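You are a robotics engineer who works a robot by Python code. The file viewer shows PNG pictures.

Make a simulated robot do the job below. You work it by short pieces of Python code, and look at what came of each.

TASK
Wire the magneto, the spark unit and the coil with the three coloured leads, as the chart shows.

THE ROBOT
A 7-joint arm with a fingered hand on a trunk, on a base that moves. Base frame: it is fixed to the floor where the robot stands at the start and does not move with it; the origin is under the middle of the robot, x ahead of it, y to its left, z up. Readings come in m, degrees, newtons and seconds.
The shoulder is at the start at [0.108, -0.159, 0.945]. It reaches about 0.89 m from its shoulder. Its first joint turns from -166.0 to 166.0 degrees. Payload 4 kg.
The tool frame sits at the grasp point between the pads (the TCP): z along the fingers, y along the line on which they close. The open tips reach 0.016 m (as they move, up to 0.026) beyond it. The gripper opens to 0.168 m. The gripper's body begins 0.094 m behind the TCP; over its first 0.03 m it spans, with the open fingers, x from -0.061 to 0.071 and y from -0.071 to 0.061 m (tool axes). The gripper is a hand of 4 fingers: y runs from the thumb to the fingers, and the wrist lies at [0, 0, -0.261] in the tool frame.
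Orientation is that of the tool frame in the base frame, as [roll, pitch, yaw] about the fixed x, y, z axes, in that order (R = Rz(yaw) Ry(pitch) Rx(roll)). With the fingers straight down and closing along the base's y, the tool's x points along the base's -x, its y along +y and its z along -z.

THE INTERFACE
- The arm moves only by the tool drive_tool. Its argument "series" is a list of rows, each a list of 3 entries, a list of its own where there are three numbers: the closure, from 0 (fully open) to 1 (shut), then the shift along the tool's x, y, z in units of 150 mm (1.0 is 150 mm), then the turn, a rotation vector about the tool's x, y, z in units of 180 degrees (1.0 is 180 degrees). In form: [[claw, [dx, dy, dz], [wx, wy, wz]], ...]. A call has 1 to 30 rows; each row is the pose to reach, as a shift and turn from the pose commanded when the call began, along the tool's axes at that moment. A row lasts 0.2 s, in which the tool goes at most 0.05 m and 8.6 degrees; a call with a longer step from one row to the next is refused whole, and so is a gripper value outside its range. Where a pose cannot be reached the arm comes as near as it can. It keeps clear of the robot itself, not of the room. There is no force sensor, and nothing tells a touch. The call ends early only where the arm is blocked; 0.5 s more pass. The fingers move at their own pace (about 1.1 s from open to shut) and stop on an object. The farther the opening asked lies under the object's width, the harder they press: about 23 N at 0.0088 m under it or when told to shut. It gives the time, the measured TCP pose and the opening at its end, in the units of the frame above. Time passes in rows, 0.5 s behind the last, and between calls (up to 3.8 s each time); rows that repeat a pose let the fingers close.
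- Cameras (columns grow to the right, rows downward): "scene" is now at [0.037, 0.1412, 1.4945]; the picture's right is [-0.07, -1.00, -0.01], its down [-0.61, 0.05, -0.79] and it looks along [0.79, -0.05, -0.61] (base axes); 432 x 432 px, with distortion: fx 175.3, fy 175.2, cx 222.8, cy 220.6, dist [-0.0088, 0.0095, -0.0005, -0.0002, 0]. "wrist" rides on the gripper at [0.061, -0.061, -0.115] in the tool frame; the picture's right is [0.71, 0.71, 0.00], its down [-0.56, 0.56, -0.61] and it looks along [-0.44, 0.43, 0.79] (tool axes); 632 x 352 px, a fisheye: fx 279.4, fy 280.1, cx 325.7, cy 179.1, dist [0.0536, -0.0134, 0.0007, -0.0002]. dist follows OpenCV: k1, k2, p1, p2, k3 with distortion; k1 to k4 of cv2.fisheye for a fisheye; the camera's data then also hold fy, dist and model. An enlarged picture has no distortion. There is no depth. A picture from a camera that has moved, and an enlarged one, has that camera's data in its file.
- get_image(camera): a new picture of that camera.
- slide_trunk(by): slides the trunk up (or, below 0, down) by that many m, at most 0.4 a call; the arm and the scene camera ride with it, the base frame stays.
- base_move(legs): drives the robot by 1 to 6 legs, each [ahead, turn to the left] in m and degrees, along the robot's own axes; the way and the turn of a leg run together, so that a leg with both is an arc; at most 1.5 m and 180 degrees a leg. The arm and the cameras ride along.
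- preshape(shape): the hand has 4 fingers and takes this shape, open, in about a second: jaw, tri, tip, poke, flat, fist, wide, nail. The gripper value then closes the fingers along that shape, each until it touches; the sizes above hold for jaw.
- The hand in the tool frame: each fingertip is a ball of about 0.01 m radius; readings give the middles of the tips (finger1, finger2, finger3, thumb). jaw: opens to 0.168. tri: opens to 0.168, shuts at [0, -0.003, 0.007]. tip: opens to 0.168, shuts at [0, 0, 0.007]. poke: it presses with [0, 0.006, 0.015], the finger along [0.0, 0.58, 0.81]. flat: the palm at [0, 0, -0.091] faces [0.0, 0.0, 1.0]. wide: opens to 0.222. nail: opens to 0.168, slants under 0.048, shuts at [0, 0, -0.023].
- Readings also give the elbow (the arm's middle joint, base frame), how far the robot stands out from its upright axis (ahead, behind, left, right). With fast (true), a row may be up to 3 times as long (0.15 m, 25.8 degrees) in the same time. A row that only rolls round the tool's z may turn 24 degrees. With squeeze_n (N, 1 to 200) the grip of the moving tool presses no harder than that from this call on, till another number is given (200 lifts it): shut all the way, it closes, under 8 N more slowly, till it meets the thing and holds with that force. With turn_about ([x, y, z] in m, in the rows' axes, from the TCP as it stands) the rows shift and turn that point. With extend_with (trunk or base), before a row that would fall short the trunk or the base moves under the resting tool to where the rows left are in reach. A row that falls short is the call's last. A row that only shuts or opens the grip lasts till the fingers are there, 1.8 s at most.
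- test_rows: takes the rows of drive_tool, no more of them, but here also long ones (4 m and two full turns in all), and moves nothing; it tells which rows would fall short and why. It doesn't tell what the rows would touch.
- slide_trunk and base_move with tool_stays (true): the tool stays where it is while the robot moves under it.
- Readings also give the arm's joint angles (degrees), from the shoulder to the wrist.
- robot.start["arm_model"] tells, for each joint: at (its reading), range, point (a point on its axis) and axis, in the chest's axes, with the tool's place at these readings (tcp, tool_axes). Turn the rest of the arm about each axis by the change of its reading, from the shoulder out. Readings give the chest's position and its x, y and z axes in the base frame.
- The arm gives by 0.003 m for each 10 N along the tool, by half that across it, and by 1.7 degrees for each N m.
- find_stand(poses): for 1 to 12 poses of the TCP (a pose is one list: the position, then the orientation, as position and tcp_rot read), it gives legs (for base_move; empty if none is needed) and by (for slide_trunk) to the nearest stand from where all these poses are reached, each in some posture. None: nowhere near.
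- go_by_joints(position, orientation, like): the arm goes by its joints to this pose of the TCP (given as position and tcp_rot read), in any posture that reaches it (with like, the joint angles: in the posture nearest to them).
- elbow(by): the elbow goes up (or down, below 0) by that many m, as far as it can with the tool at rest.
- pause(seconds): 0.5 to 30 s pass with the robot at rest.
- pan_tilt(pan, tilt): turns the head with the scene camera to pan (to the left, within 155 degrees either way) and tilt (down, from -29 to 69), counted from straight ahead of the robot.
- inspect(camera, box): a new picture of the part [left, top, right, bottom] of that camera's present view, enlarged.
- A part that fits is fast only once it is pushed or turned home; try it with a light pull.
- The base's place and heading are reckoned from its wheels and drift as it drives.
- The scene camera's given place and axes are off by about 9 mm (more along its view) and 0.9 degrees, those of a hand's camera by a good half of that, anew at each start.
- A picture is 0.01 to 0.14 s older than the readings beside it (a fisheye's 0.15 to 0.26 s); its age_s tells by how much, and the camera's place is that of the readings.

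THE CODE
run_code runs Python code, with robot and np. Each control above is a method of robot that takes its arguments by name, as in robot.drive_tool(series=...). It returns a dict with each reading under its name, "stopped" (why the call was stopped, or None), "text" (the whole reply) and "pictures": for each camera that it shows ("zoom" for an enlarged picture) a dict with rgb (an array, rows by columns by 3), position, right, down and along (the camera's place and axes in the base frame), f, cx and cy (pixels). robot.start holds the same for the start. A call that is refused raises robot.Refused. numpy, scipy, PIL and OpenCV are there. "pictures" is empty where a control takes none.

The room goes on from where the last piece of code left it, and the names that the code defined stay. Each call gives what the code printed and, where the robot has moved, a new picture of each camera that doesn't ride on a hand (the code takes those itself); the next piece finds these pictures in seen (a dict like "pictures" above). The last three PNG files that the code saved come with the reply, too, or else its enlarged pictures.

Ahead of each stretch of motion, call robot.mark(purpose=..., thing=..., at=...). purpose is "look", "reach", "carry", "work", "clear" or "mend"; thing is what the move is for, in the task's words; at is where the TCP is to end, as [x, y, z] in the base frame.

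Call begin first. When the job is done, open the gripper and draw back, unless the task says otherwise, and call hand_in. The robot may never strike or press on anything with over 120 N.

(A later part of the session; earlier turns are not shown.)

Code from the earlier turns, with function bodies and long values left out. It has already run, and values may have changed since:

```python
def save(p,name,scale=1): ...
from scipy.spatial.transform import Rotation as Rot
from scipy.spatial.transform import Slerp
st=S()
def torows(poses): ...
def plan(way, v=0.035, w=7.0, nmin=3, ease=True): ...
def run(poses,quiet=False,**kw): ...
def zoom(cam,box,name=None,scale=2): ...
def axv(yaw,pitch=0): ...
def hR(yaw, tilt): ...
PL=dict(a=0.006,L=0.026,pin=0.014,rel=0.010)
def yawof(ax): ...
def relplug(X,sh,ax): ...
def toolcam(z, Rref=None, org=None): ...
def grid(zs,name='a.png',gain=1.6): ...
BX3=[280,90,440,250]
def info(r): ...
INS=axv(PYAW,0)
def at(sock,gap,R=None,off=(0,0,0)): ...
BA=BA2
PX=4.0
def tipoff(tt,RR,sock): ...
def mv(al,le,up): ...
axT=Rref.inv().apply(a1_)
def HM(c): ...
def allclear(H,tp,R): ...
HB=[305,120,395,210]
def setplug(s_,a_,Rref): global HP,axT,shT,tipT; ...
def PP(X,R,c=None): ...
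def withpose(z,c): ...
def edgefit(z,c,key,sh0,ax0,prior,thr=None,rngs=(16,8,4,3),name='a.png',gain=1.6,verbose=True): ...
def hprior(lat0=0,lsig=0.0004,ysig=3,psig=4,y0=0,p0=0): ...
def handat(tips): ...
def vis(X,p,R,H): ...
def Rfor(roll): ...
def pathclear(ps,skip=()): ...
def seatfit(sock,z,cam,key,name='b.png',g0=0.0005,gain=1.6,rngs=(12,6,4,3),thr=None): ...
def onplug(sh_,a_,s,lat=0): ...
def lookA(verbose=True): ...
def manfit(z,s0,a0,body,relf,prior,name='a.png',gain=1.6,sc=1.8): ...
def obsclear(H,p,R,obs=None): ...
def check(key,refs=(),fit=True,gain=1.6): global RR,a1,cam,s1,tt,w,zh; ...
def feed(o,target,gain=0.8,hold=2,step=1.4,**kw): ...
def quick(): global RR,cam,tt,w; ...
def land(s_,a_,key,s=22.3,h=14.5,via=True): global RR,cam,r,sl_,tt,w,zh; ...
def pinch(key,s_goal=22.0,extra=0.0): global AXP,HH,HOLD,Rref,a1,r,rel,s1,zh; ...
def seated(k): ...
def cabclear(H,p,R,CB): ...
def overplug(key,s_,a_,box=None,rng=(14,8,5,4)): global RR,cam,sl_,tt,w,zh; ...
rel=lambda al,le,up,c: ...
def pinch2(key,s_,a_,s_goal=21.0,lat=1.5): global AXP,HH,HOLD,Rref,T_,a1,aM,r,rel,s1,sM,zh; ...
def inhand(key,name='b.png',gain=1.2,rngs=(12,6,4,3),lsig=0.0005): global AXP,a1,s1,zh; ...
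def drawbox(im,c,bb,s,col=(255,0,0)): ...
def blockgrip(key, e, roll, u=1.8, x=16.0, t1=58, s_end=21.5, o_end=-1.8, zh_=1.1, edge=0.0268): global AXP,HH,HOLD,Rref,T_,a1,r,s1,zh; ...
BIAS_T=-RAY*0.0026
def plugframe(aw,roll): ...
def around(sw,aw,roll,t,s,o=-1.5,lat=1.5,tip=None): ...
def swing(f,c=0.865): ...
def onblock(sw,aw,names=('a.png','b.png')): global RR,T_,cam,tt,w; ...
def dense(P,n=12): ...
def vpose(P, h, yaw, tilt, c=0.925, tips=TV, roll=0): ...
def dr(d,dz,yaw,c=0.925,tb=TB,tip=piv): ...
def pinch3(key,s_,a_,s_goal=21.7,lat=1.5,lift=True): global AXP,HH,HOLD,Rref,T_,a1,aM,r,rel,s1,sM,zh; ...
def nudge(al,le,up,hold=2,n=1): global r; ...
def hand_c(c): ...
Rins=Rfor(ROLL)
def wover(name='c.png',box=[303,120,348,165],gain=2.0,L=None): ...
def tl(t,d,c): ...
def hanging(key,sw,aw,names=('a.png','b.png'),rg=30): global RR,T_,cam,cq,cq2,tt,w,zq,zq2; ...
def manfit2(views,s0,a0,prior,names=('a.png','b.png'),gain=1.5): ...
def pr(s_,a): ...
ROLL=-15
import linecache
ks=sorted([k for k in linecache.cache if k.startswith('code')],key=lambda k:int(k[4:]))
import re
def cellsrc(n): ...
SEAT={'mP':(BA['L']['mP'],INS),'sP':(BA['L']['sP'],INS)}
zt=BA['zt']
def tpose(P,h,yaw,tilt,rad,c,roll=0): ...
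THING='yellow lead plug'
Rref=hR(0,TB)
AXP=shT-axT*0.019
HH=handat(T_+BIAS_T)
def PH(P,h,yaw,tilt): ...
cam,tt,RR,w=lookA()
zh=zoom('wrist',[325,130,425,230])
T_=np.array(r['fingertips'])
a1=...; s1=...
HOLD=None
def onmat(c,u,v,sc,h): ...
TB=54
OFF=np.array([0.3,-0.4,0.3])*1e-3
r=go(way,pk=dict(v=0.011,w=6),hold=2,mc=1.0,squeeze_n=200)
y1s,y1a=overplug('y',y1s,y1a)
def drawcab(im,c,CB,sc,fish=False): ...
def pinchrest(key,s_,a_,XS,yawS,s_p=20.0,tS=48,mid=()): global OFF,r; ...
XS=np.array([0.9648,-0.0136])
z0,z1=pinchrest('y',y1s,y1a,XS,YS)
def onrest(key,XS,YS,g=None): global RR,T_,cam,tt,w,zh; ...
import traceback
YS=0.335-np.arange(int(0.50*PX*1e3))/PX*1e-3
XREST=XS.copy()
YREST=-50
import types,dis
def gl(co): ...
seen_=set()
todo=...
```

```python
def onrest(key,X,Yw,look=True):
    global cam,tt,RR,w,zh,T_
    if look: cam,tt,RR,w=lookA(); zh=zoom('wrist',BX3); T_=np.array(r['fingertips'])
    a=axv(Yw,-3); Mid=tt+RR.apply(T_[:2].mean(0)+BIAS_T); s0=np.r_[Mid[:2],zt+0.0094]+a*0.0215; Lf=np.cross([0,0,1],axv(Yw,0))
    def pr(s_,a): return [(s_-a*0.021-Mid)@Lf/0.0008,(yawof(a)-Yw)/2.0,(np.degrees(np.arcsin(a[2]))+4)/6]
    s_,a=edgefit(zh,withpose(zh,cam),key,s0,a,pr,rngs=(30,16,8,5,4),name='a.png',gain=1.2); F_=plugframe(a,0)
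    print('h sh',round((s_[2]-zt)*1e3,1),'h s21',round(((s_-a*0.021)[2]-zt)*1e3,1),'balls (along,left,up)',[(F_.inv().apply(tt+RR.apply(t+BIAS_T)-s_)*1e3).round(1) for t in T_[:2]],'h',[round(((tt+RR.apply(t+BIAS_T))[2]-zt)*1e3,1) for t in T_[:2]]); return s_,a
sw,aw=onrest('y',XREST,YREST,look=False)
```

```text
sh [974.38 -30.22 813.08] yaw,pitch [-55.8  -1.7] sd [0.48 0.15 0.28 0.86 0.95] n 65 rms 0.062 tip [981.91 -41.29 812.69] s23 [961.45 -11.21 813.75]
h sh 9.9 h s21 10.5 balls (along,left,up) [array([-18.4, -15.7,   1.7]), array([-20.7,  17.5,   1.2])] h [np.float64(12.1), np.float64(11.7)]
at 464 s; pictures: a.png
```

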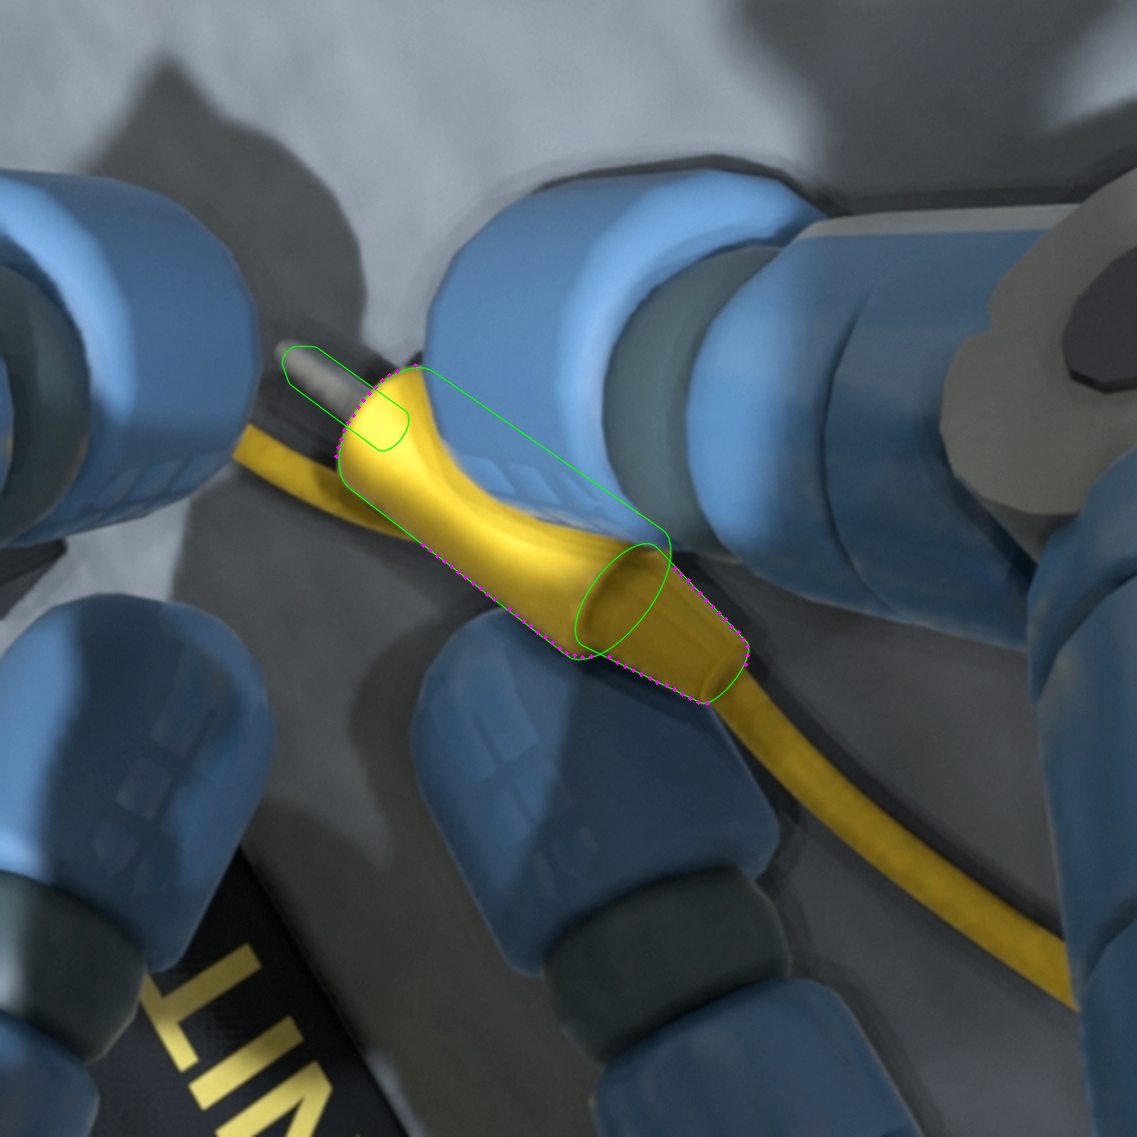

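```python
def regrip(key,sw,aw,Yw,t1=54,s_p=20.6,CH=0.90):
    global r,OFF,Rref,s1,a1,zh,T_,AXP,HH,HOLD
    e=tt-st.p; OFF=np.array([e[0],e[1],0.0003]); P=lambda s:onplug(sw,aw,s); Rn=st.R; t0=np.degrees(np.arccos(-Rn.apply([0,0,1])[2])); y0=yawof(Rn.apply([0,0,1]))
    r=run([tpose(P(s_p+1.6),h,y0+(Yw-y0)*f,t0+(t1-t0)*f,23,0.838) for h,f in ((10.3,0.45),(9.8,0.9),(9.0,1))],quiet=True,squeeze_n=200); info(r)
    r=run([tpose(P(s_p+0.6),8.9,Yw,t1,20.5,CH),tpose(P(s_p),8.7,Yw,t1,19.2,CH)],quiet=True,squeeze_n=4); info(r)
    robot.mark(purpose='carry',thing=THING,at=list(tpose(P(s_p),22,Yw,t1,19.2,CH)[0]))
    r=run([tpose(P(s_p),h,Yw,t1,19.2,CH) for h in (10.8,14,18,21.5,22.5)],quiet=True); info(r)
    tr=t1-np.degrees(np.arcsin(aw[2])); Rref=hR(0,tr); zh=zoom('wrist',HB); T_=np.array(r['fingertips']); LP=Rref.apply(T_[:2].mean(0)+BIAS_T)
    s1,a1=edgefit(zh,toolcam(zh,Rref),key,LP+np.array([s_p,0,0])*1e-3,axv(0,0),hprior(LP[1]-0.0003,0.0004,1.0,4,0,0),name='a.png',rngs=(30,16,8,4,3),gain=1.2)
    setplug(s1,a1,Rref); AXP=shT-axT*0.021; HH=handat(T_+BIAS_T); HOLD=np.vstack([HH,HP]); print('t_rel',round(tr+np.degrees(-np.arcsin(a1[2])),1),'s,lat,o',relplug(LP,s1,a1).round(1))
regrip('y',sw,aw,-53)
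SK='sO'
for roll in (-12,-16,-20,-25):
    R=Rfor(roll); print(roll,{k:float(v) for k,v in allclear(HH,at(SK,-0.0139,R),R).items()},vis(BA['L'][SK],at(SK,0.002,R),R,HH),robot.test_rows(series=torows([(at(SK,0.002,R),R,st.c)]))['text'][:22])
```

```text
464.7 err [0.  0.5 2.4] rot [ 0.1 -0.4 -0.3] w 0.0261 h [10.3 10.9 36.1 35.2] [[21.8, 0.3, 6.0], [0.1, 21.7, 5.6], [-22.7, -0.4, 6.6], [0.3, -22.8, 7.2]]
465.5 err [-2.6 -0.6  1.1] rot [-0.2 -0.1 -0.6] w 0.0234 h [10.5  9.8 30.2 29.2] [[17.6, -0.1, 4.0], [-0.1, 17.7, 5.2], [-16.3, -0.1, 3.7], [0.3, -16.6, 5.2]]
466.9 err [-1.  -0.6 -1.5] rot [-0.  -0.2 -0.3] w 0.0233 h [21.7 21.  41.4 40.4] [[17.6, -0.1, 4.0], [-0.1, 17.7, 5.2], [-16.3, -0.1, 3.7], [0.3, -16.6, 5.2]]
sh [ 17.98  -2.67 -13.33] yaw,pitch [-1.6  0.5] sd [0.36 0.29 0.23 0.61 0.54] n 104 rms 0.057 tip [ 31.37  -3.05 -13.22] s23 [ -5.01  -2.01 -13.51]
t_rel 55.2 s,lat,o [22.8  0.5  1.9]
-12 {'sp': -3.2, 'coilbox': 11.7, 'blue': 15.5} -3.1 every row is in reach

-16 {'sp': -3.2, 'coilbox': 10.2, 'blue': 17.1} -1.5 every row is in reach

-20 {'sp': -3.2, 'coilbox': 9.1, 'blue': 18.7} 0.2 every row is in reach

-25 {'table': 18.9, 'sp': -3.2, 'coilbox': 7.8, 'coil': 19.8} 2.3 every row is in reach
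at 469 s; pictures: scene, a.png
```

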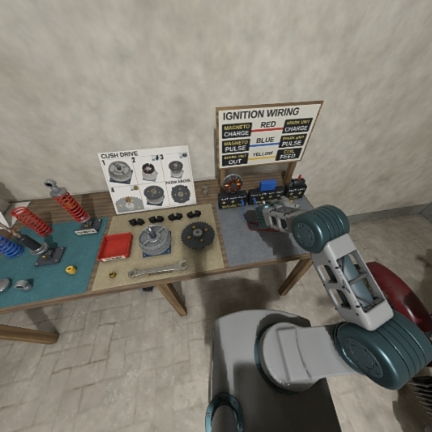

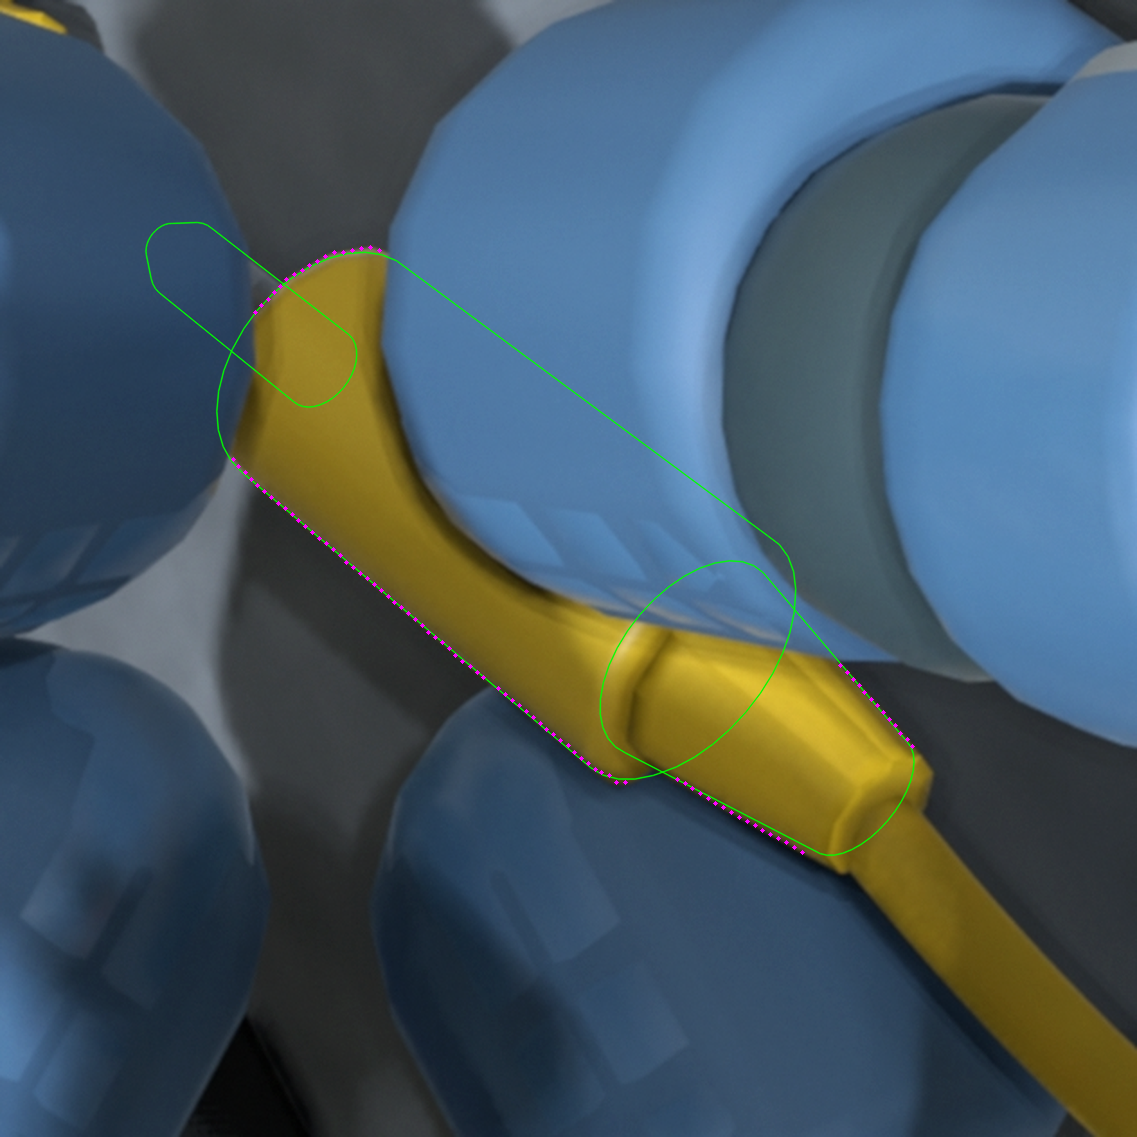

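```python
LP=Rref.apply(T_[:2].mean(0)+BIAS_T)
s1,a1=manfit(zh,s1,a1,[(370,247),(335,253),(300,272),(262,306),(232,458),(400,603),(560,735),(620,784)],[(720,803),(800,853),(842,873),(932,774),(915,748),(850,672),(921,812)],hprior(LP[1]-0.0002,0.0004,1.5,5,0,0),name='a.png',gain=1.2)
print(relplug(LP,s1,a1).round(1))
s2,a2=edgefit(zh,toolcam(zh,Rref),'y',s1,a1,hprior(LP[1]-0.0002,0.0004,1.5,5,0,0),name='b.png',rngs=(6,4,3),gain=1.2); print(relplug(LP,s2,a2).round(1), PL)
```

```text
sh [ 17.38  -3.42 -12.97] yaw,pitch [-4.3  2.1] rms 1.01 tip [ 30.73  -4.42 -12.47]
[22.2  0.3  1.5]
sh [ 17.68  -3.04 -13.04] yaw,pitch [-3.   1.4] sd [0.34 0.25 0.21 0.63 0.58] n 109 rms 0.053 tip [ 31.05  -3.73 -12.72] s23 [ -5.29  -1.85 -13.6 ]
[22.5  0.4  1.6] {'a': np.float64(0.00588152870550011), 'L': np.float64(0.025646676984291423), 'pin': np.float64(0.013316656813043117), 'rel': np.float64(0.010234463728471128), 'ch': np.float64(0.0002629340857218077), 'r1': np.float64(0.004592880984351045), 'r2': np.float64(0.0027318189267205003)}
at 469 s; pictures: a.png, b.png
```

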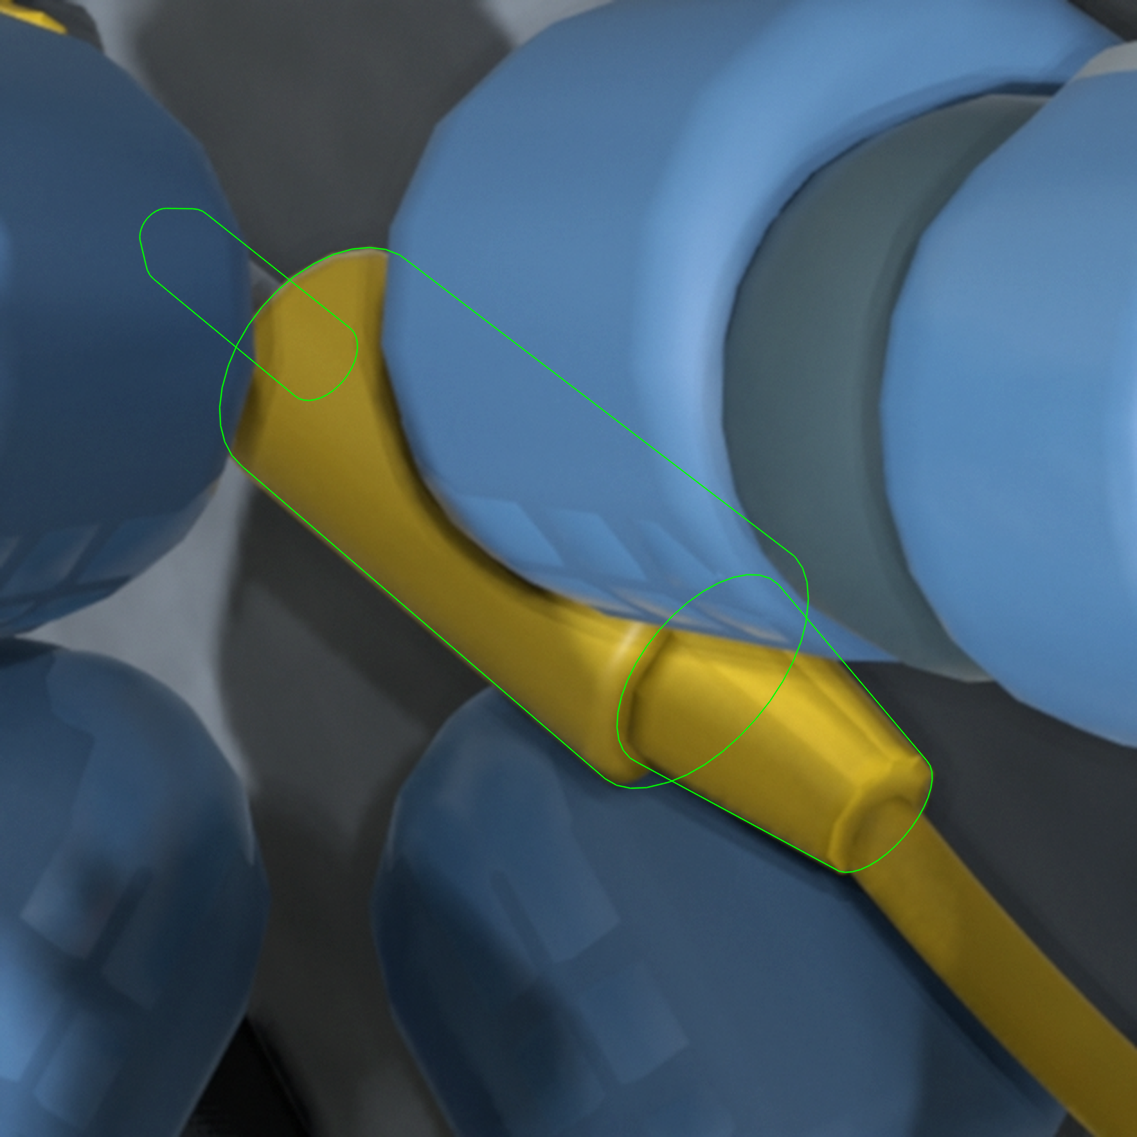

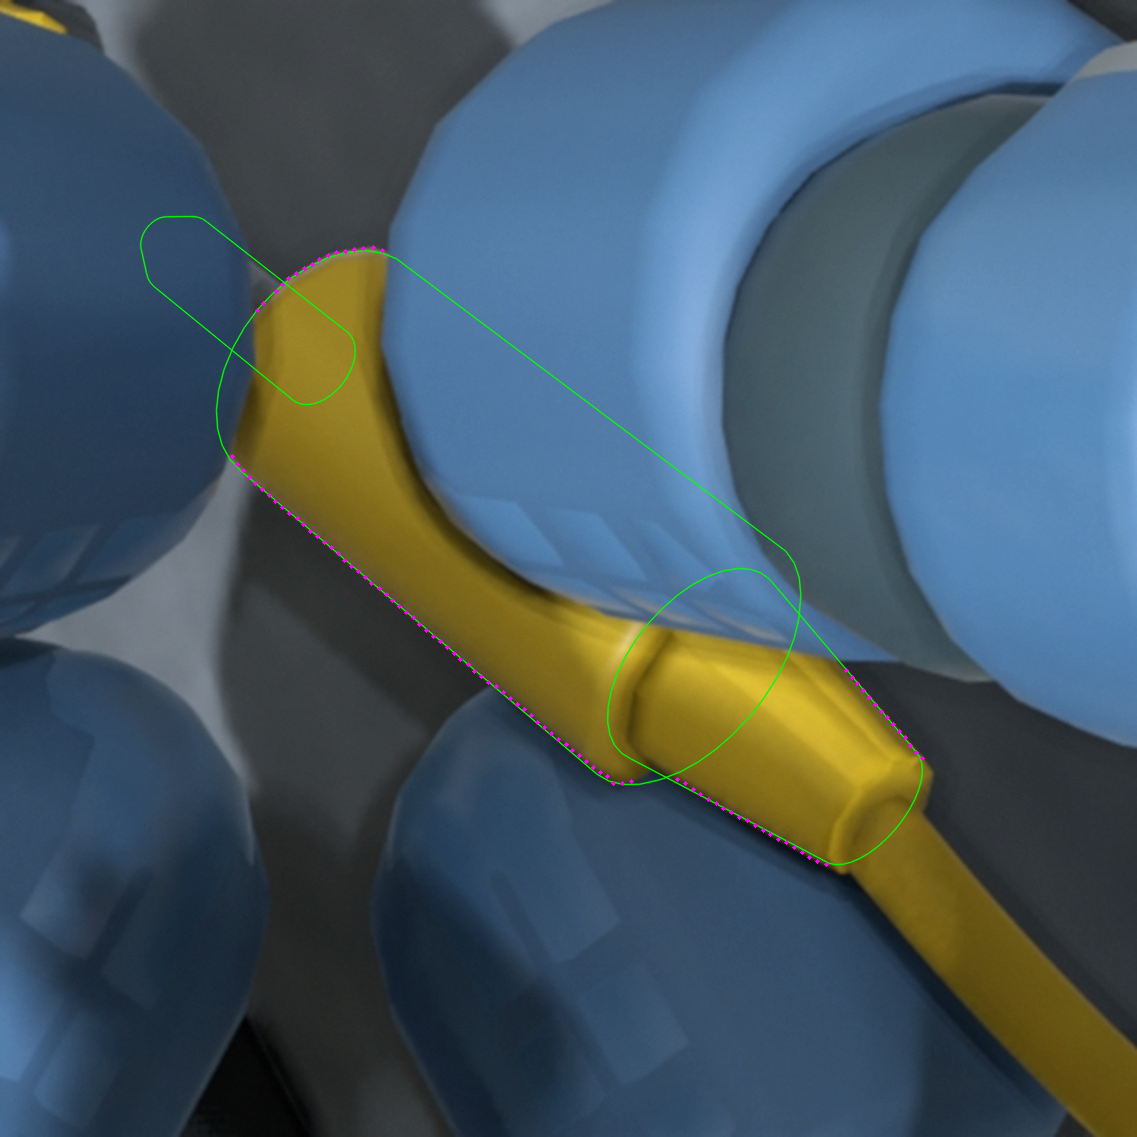

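```python
s1,a1=s2,a2; setplug(s1,a1,Rref); AXP=shT-axT*0.021; HOLD=np.vstack([HH,HP])
def carry(sock,roll,name,via=(),v=0.012,gap=0.003):
    global SK,ROLL,Rins,r
    SK=sock; ROLL=roll; Rins=Rfor(ROLL); pre=at(SK,gap)+[0.0002,-0.0002,0.0003]; X0=st.p+st.R.apply(AXP); sl=Slerp([0,1],Rot.concatenate([st.R,Rins])); X1=pre-INS*0.012+Rins.apply(AXP)
    way=list(via) or [PP(X0+(X1-X0)*np.array([0.35,0.5,0.75]),sl(0.6))]
    way+=[(pre-INS*0.013,Rins,st.c),(pre-INS*0.005,Rins,st.c)]
    ps=plan(way,v=v,w=6.5); ps+=[(pre-INS*d,Rins,st.c) for d in (0.003,0.0012,0,0,0)]; print(len(ps),pathclear(ps),min(min(obsclear(HOLD,p,R,SEAT).values()) for p,R,c in ps))
    t=robot.test_rows(series=torows(ps if len(ps)<=30 else ps[::2]))['text']; assert pathclear(ps)[0]>2 and t.startswith('every'),t
    robot.mark(purpose='carry',thing=name,at=list(pre)); r=run(ps,quiet=True); info(r)
SOFF=[0.2,0.7]
carry('sO',-24,'yellow lead plug to spark unit OUT')
o=check('y',gain=1.1); zq,cq=wover()
```

```text
17 (np.float64(2.7), 'sp', 14) 89.1
474.4 err [-0.9 -1.5 -0.1] rot [-0.  -0.2 -0.1] w 0.0232 h [41.5 51.1 69.5 59.2] [[17.6, -0.1, 4.0], [-0.1, 17.7, 5.2], [-16.3, -0.1, 3.7], [0.3, -16.6, 5.2]]
sh [ 17.64  -2.99 -12.85] yaw,pitch [-2.6  2.5] sd [0.34 0.27 0.22 0.45 0.4 ] n 72 rms 0.049 tip [ 31.02  -3.59 -12.28] s23 [ -5.31  -1.97 -13.84]
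n 14 rings 1 y -0.097 0.105 shift [-0.08  0.69 -0.87] sd [0.46 0.16 0.31] rot [ 0.03 -0.01  0.11] rms 0.61
true-cmd [-0.61 -0.61  0.34] [ 0.09 -0.21 -0.05]
tip along,left,up [-3.38 -0.87  1.21] yaw,pitch err -0.1 1.4
at 478 s; pictures: scene, b.png, a.png, c.png
```

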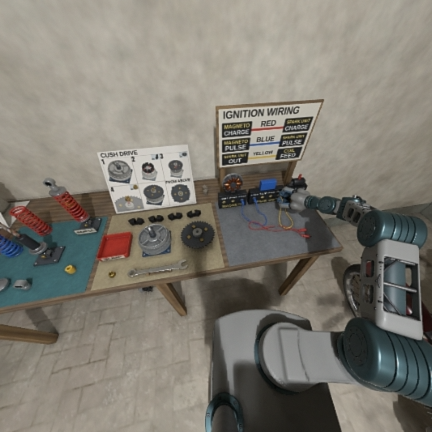

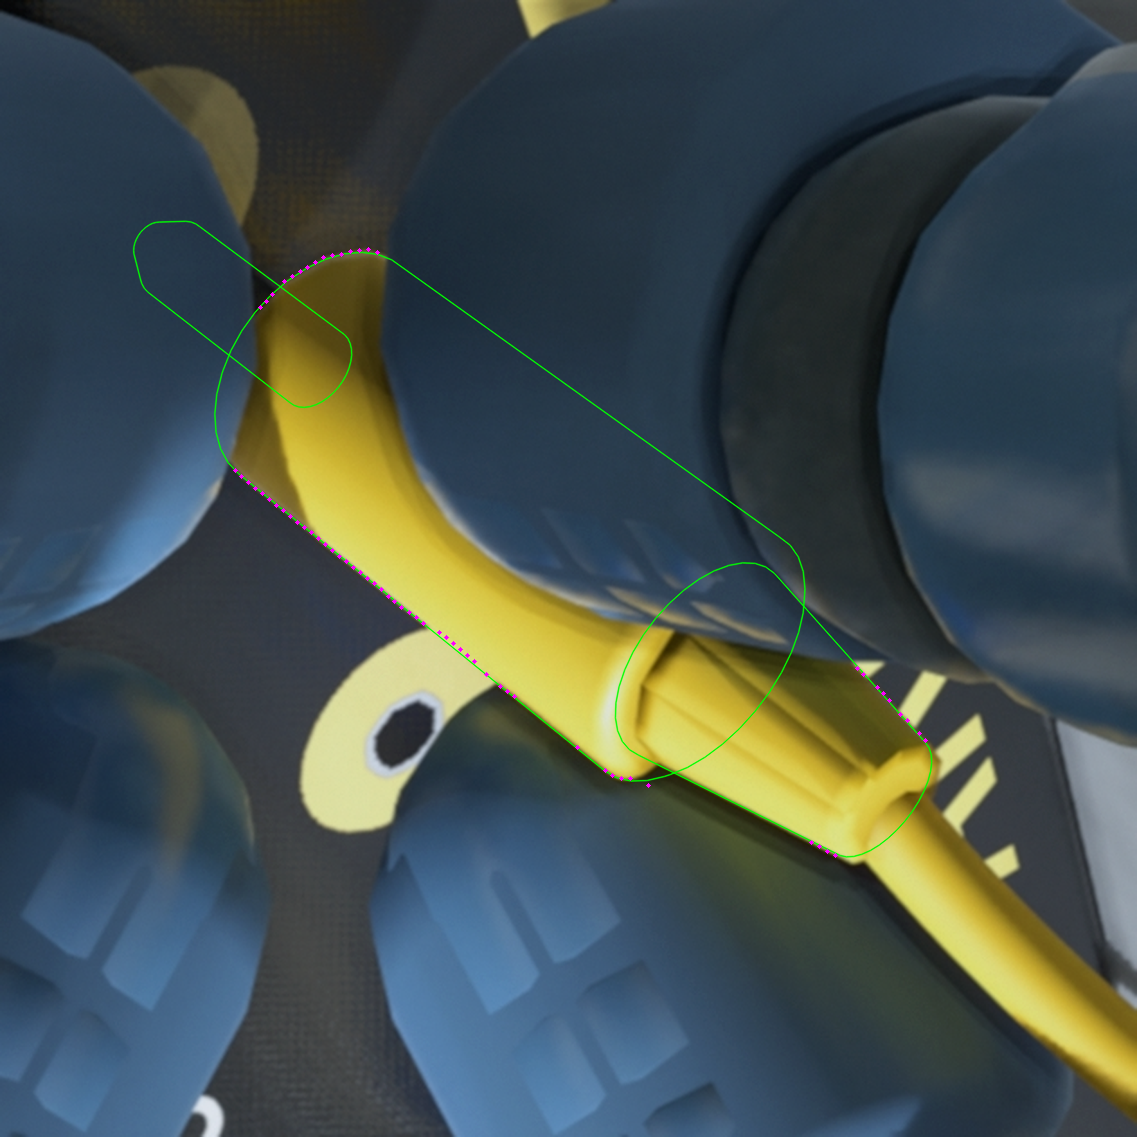

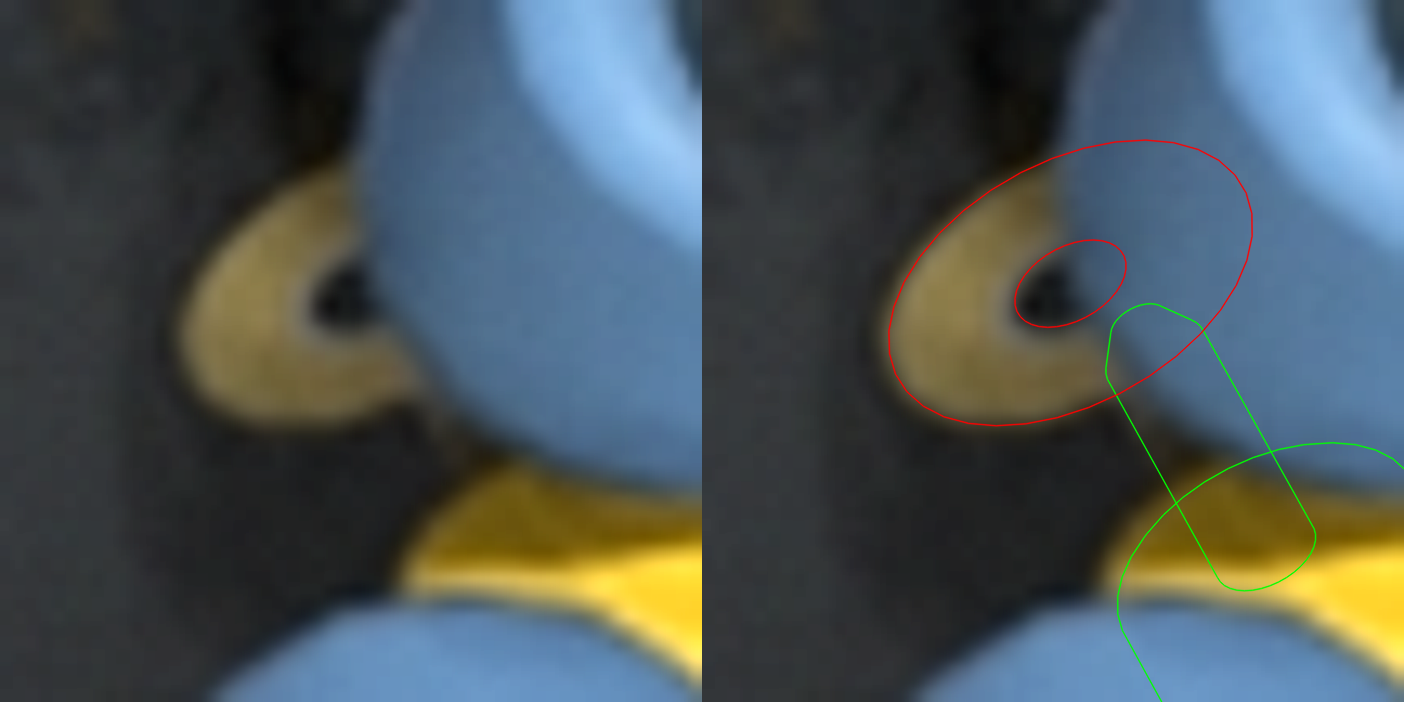

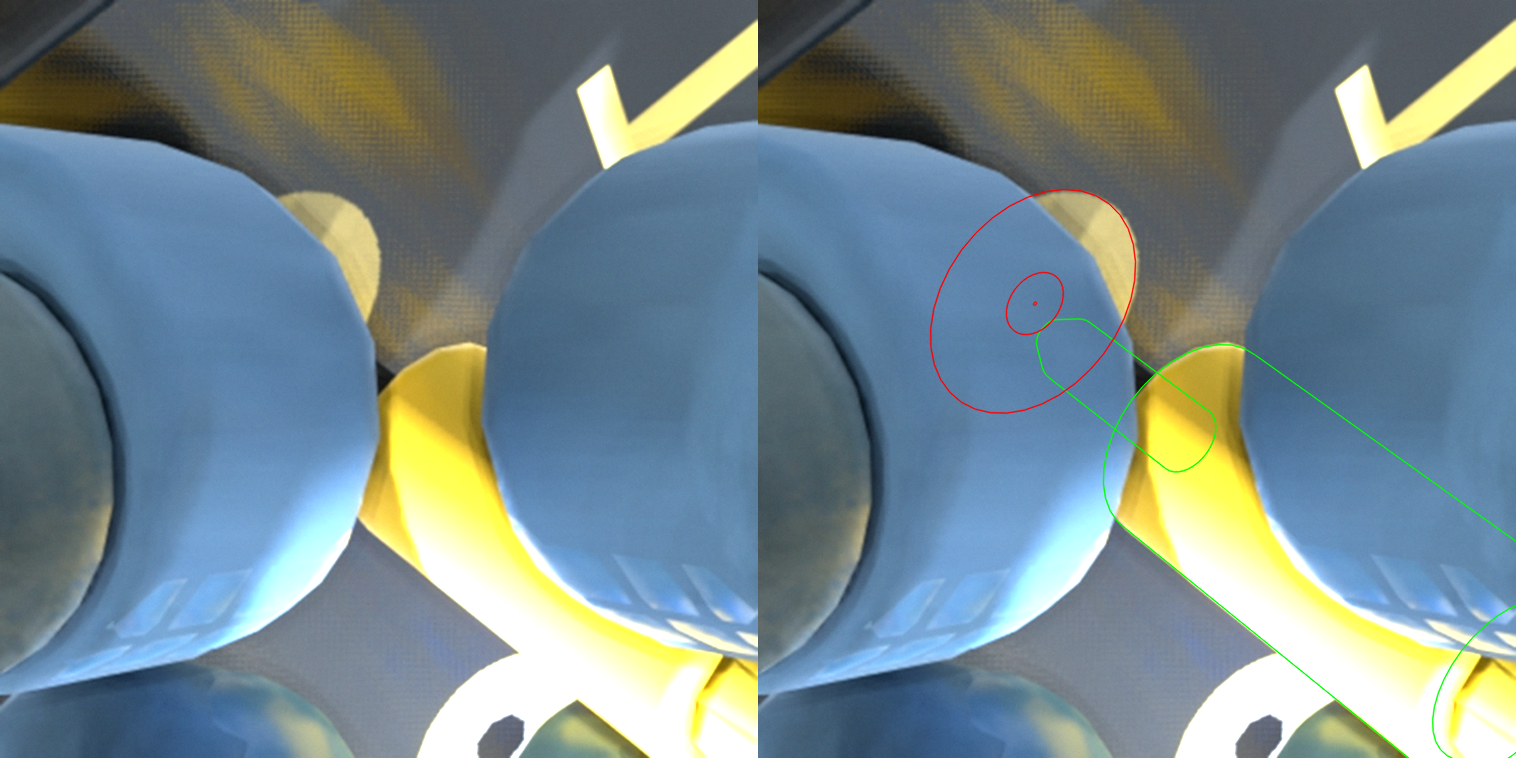

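```python
robot.mark(purpose='work',thing='yellow lead plug into spark unit OUT',at=list(st.p+mv(17,0.6,-1.1)))
p0=st.p.copy(); r=run([(p0+mv(*d),st.R,st.c) for d in ((0.8,0.5,-1.0),(1.8,0.6,-1.2),(2.4,0.6,-1.2),(2.4,0.6,-1.2),(2.4,0.6,-1.2))],quiet=True); info(r)
o=check('y',gain=1.1); zq,cq=wover()
```

```text
479.5 err [-0.3 -2.1 -0.1] rot [-0.  -0.2 -0.1] w 0.0232 h [40.3 49.9 68.3 58. ] [[17.6, -0.1, 4.0], [-0.1, 17.7, 5.2], [-16.3, -0.1, 3.7], [0.3, -16.6, 5.2]]
sh [ 17.27  -3.27 -12.62] yaw,pitch [-3.   2.8] sd [0.28 0.22 0.19 0.38 0.36] n 80 rms 0.042 tip [ 30.64  -3.97 -11.97] s23 [ -5.67  -2.06 -13.75]
n 14 rings 1 y -0.097 0.105 shift [-0.14  0.61  0.08] sd [0.45 0.16 0.31] rot [ 0.06 -0.01  0.08] rms 0.29
true-cmd [-0.33  0.63 -0.06] [ 0.06 -0.28 -0.06]
tip along,left,up [-1.06  0.47 -0.22] yaw,pitch err -0.7 1.6
at 483 s; pictures: scene, b.png, a.png, c.png
```

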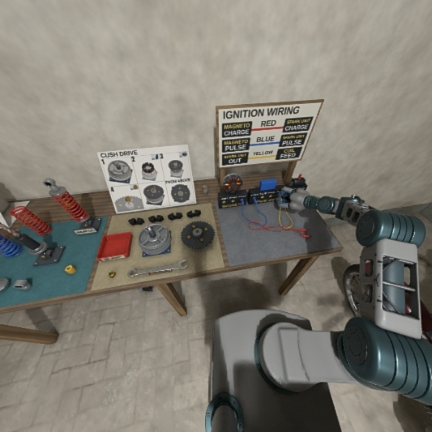

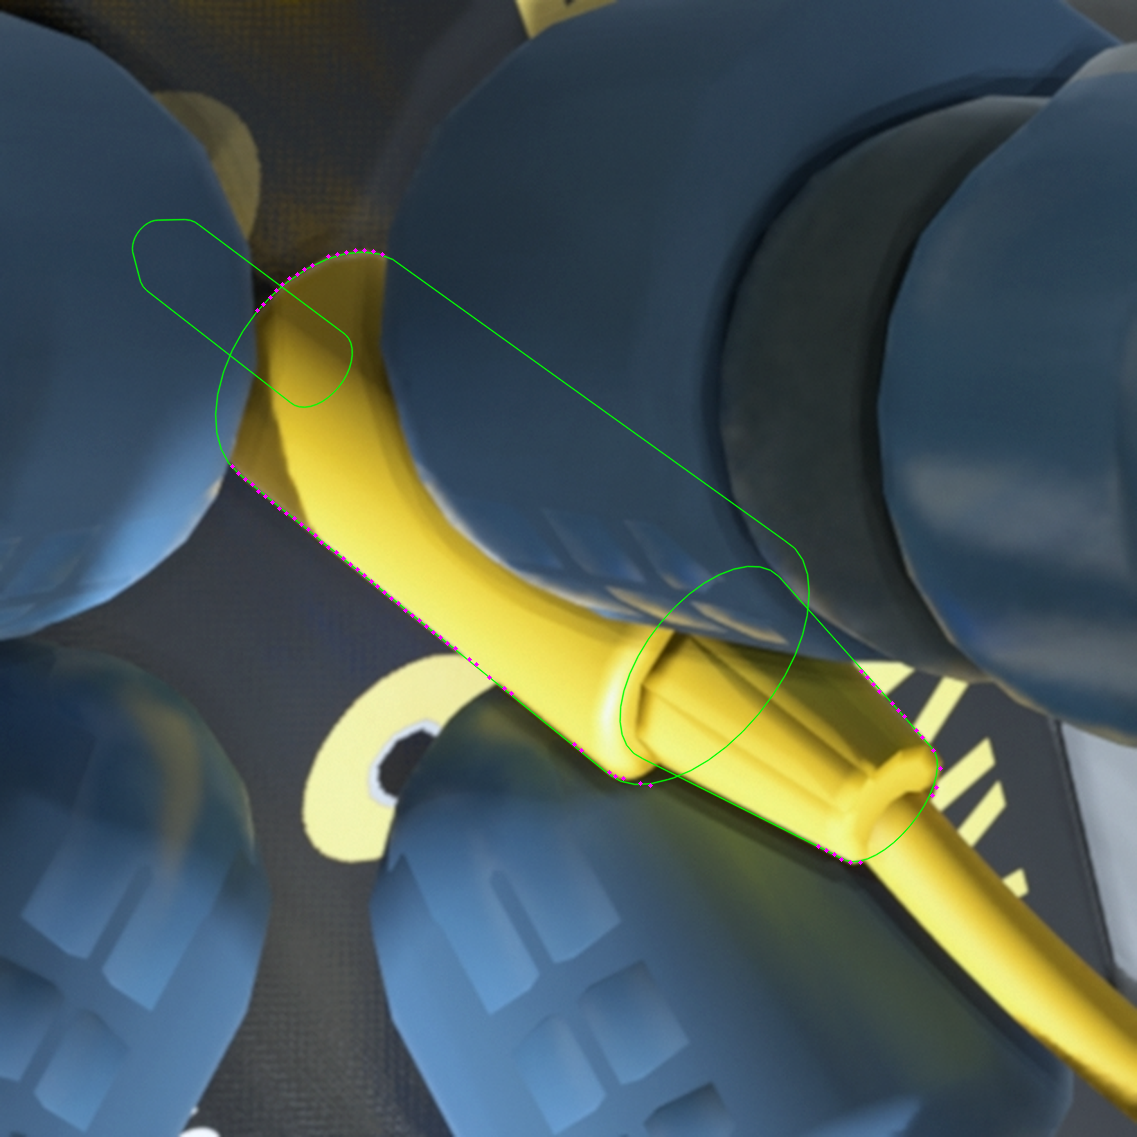

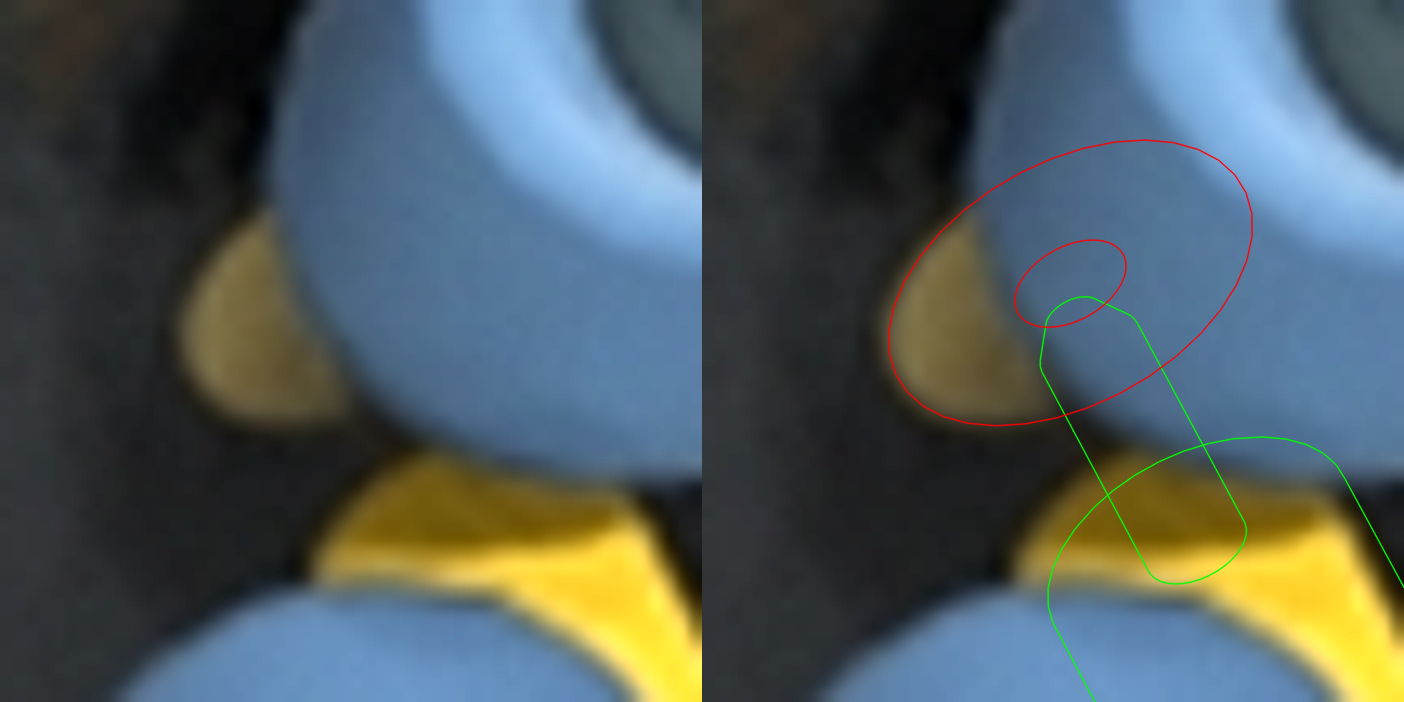

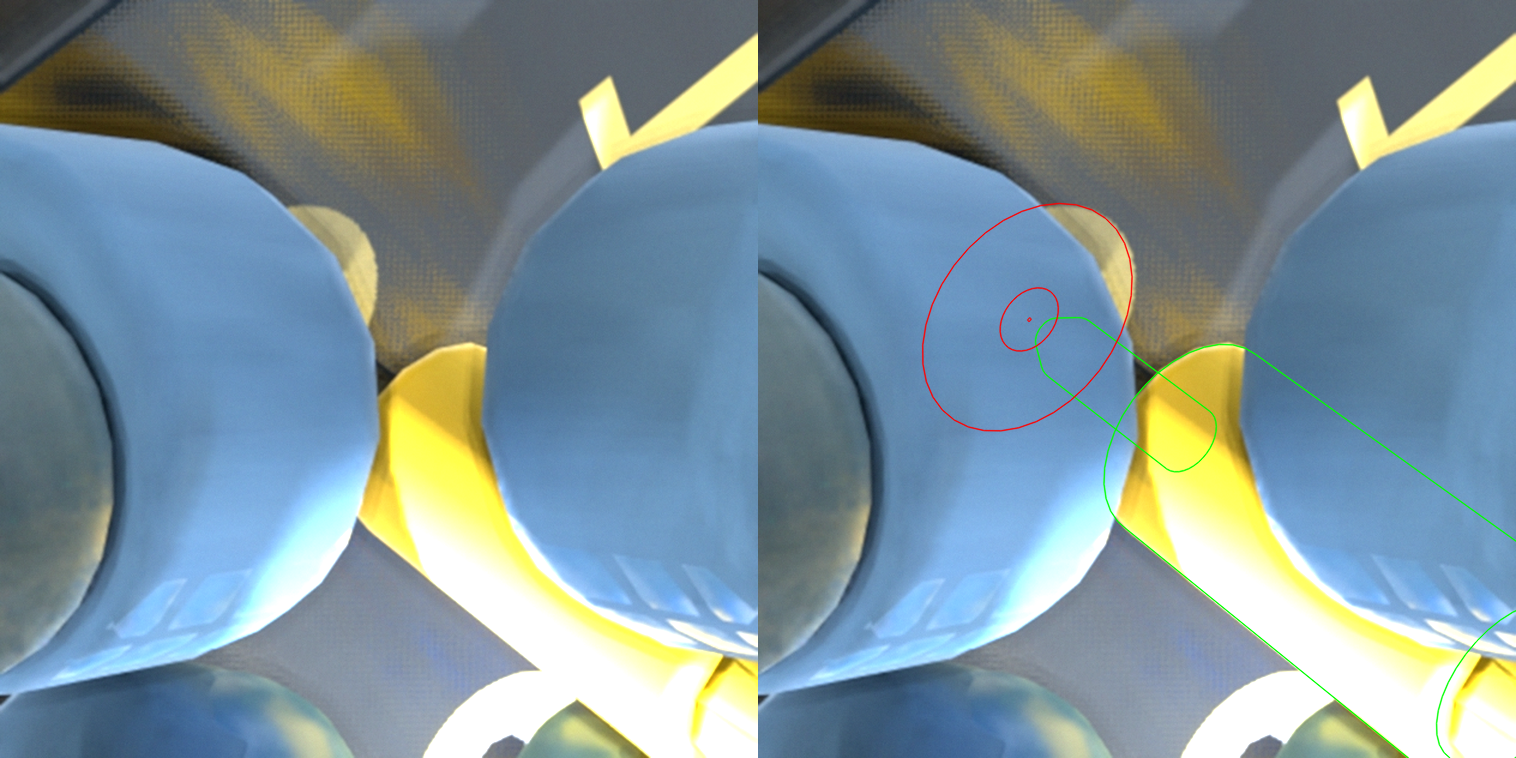

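```python
s1=s1+np.array([0.45,0.42,-0.33])*1e-3; a1=axv(-2.3,2.3); setplug(s1,a1,Rref); tipoff(tt,RR,SK)
p0=st.p.copy(); r=run([(p0+mv(*d),st.R,st.c) for d in ((0,-0.55,0.25),(0.2,-0.7,0.3),(0.4,-0.7,0.3),(0.4,-0.7,0.3))],quiet=True); info(r)
o=quick()
if abs(o[1])<0.6 and abs(o[2])<0.6:
    r=feed(o,2.8,gain=0.4,step=1.1,hold=1)
o=check('y',fit=False,gain=1.1)
```

```text
tip along,left,up [-0.64  1.21 -0.39] yaw,pitch err 0.2 1.4
486.3 err [ 0.4 -0.  -1.3] rot [-0.  -0.2 -0.1] w 0.0232 h [39.4 49.  67.4 57.1] [[17.6, -0.1, 4.0], [-0.1, 17.7, 5.2], [-16.3, -0.1, 3.7], [0.3, -16.6, 5.2]]
  true-cmd [0.36 0.33 0.32] tip along,left,up [0.46 0.27 0.32] yaw,pitch err 0.3 1.4
489.8 err [-0.4  0.4  1.4] rot [-0.  -0.2 -0.1] w 0.0232 h [42.  51.6 70.  59.7] [[17.6, -0.1, 4.0], [-0.1, 17.7, 5.2], [-16.3, -0.1, 3.7], [0.3, -16.6, 5.2]]
n 15 rings 1 y -0.097 0.105 shift [-0.47  0.57  0.9 ] sd [0.44 0.15 0.3 ] rot [ 0.07 -0.02  0.1 ] rms 0.42
true-cmd [-0.77  0.46  0.08] [ 0.07 -0.33 -0.05]
tip along,left,up [ 1.67  0.22 -0.04] yaw,pitch err 0.2 1.4
at 493 s; pictures: scene, b.png, a.png
```

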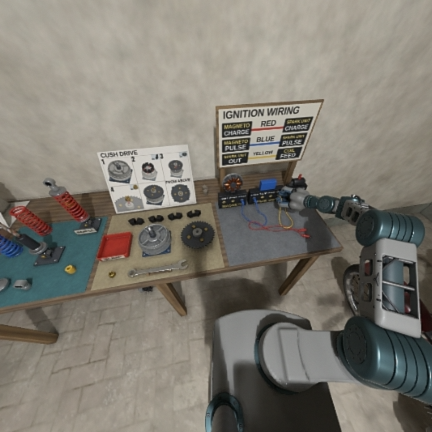

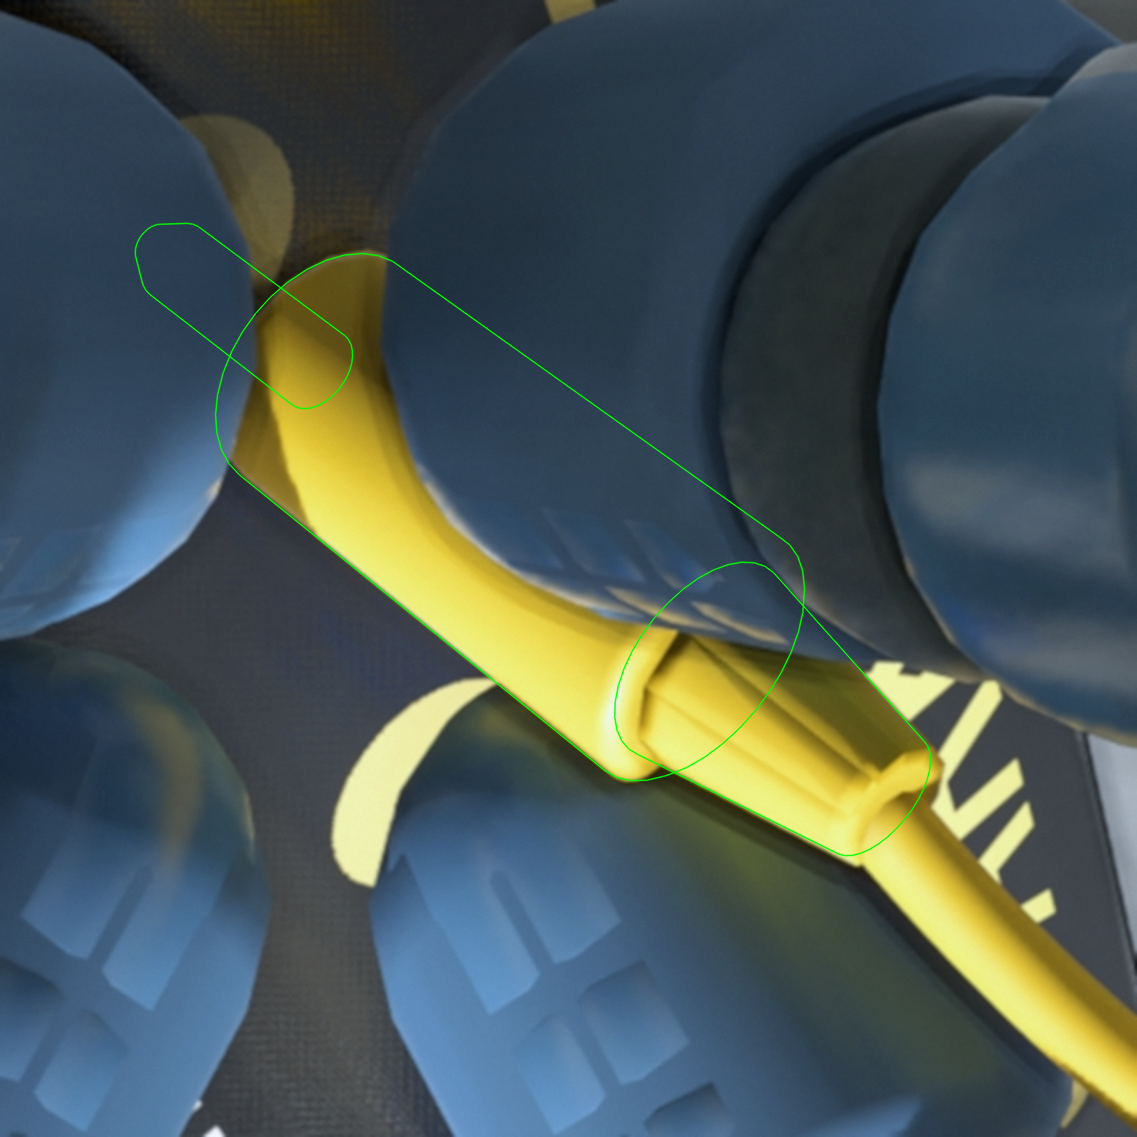

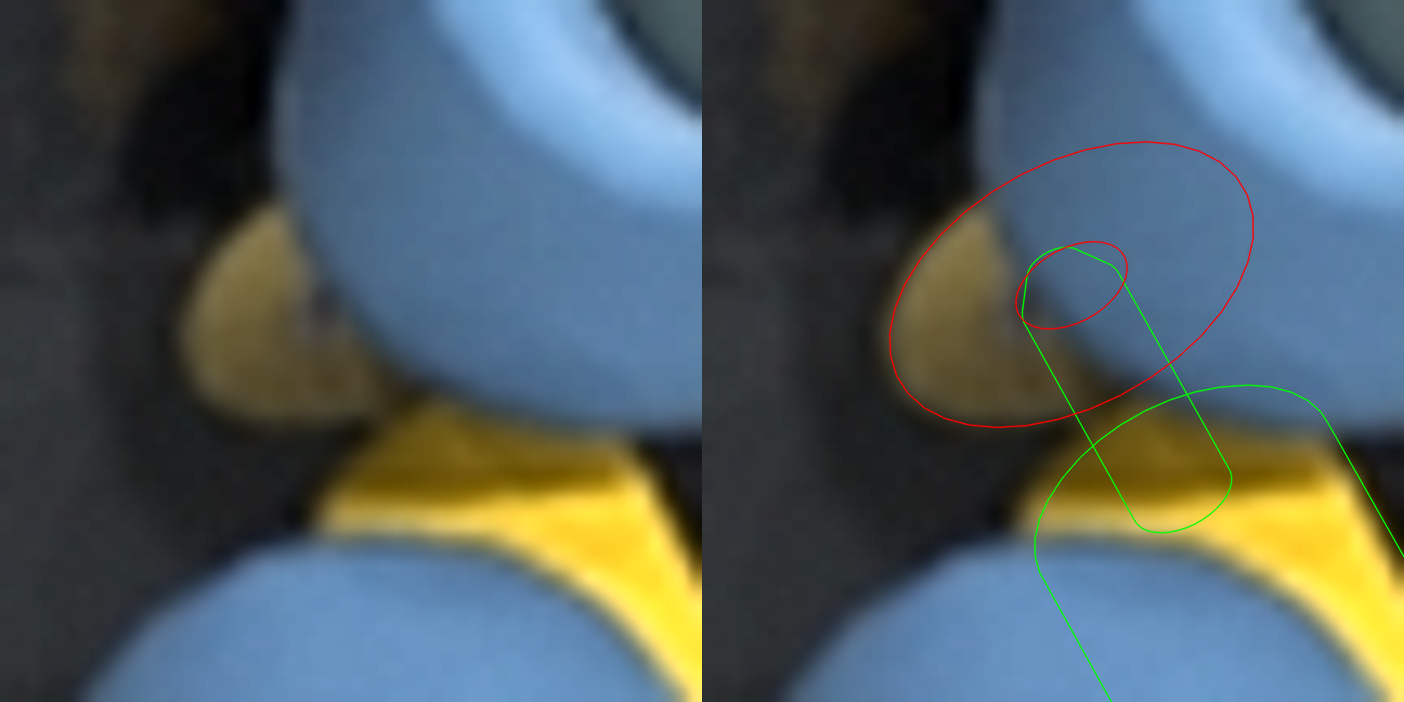

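```python
r=feed(o+[0,0,0.15],7.0,gain=0.6,hold=1); o=check('y',fit=False,gain=1.1); seatfit(SK,zh,cam,'y',name='c.png',g0=max(0.0005,0.0139-o[0]*1e-3),gain=1.1)
```

```text
496.2 err [-1.3 -1.  -0.2] rot [-0.  -0.2 -0.1] w 0.0232 h [40.3 49.9 68.3 58. ] [[17.6, -0.1, 4.0], [-0.1, 17.7, 5.2], [-16.3, -0.1, 3.7], [0.3, -16.6, 5.2]]
n 16 rings 1 y -0.097 0.117 shift [ 0.88 -0.53  1.76] sd [0.42 0.14 0.29] rot [ 0.07 -0.02  0.16] rms 0.63
true-cmd [-0.19  0.35  0.44] [ 0.09 -0.13  0.04]
tip along,left,up [7.53 0.04 0.15] yaw,pitch err 0.3 1.2
shoulder along,left,up [-2.58  0.02  0.05] yaw,pitch -0.1 -0.1
at 497 s; pictures: scene, b.png, a.png, c.png
```

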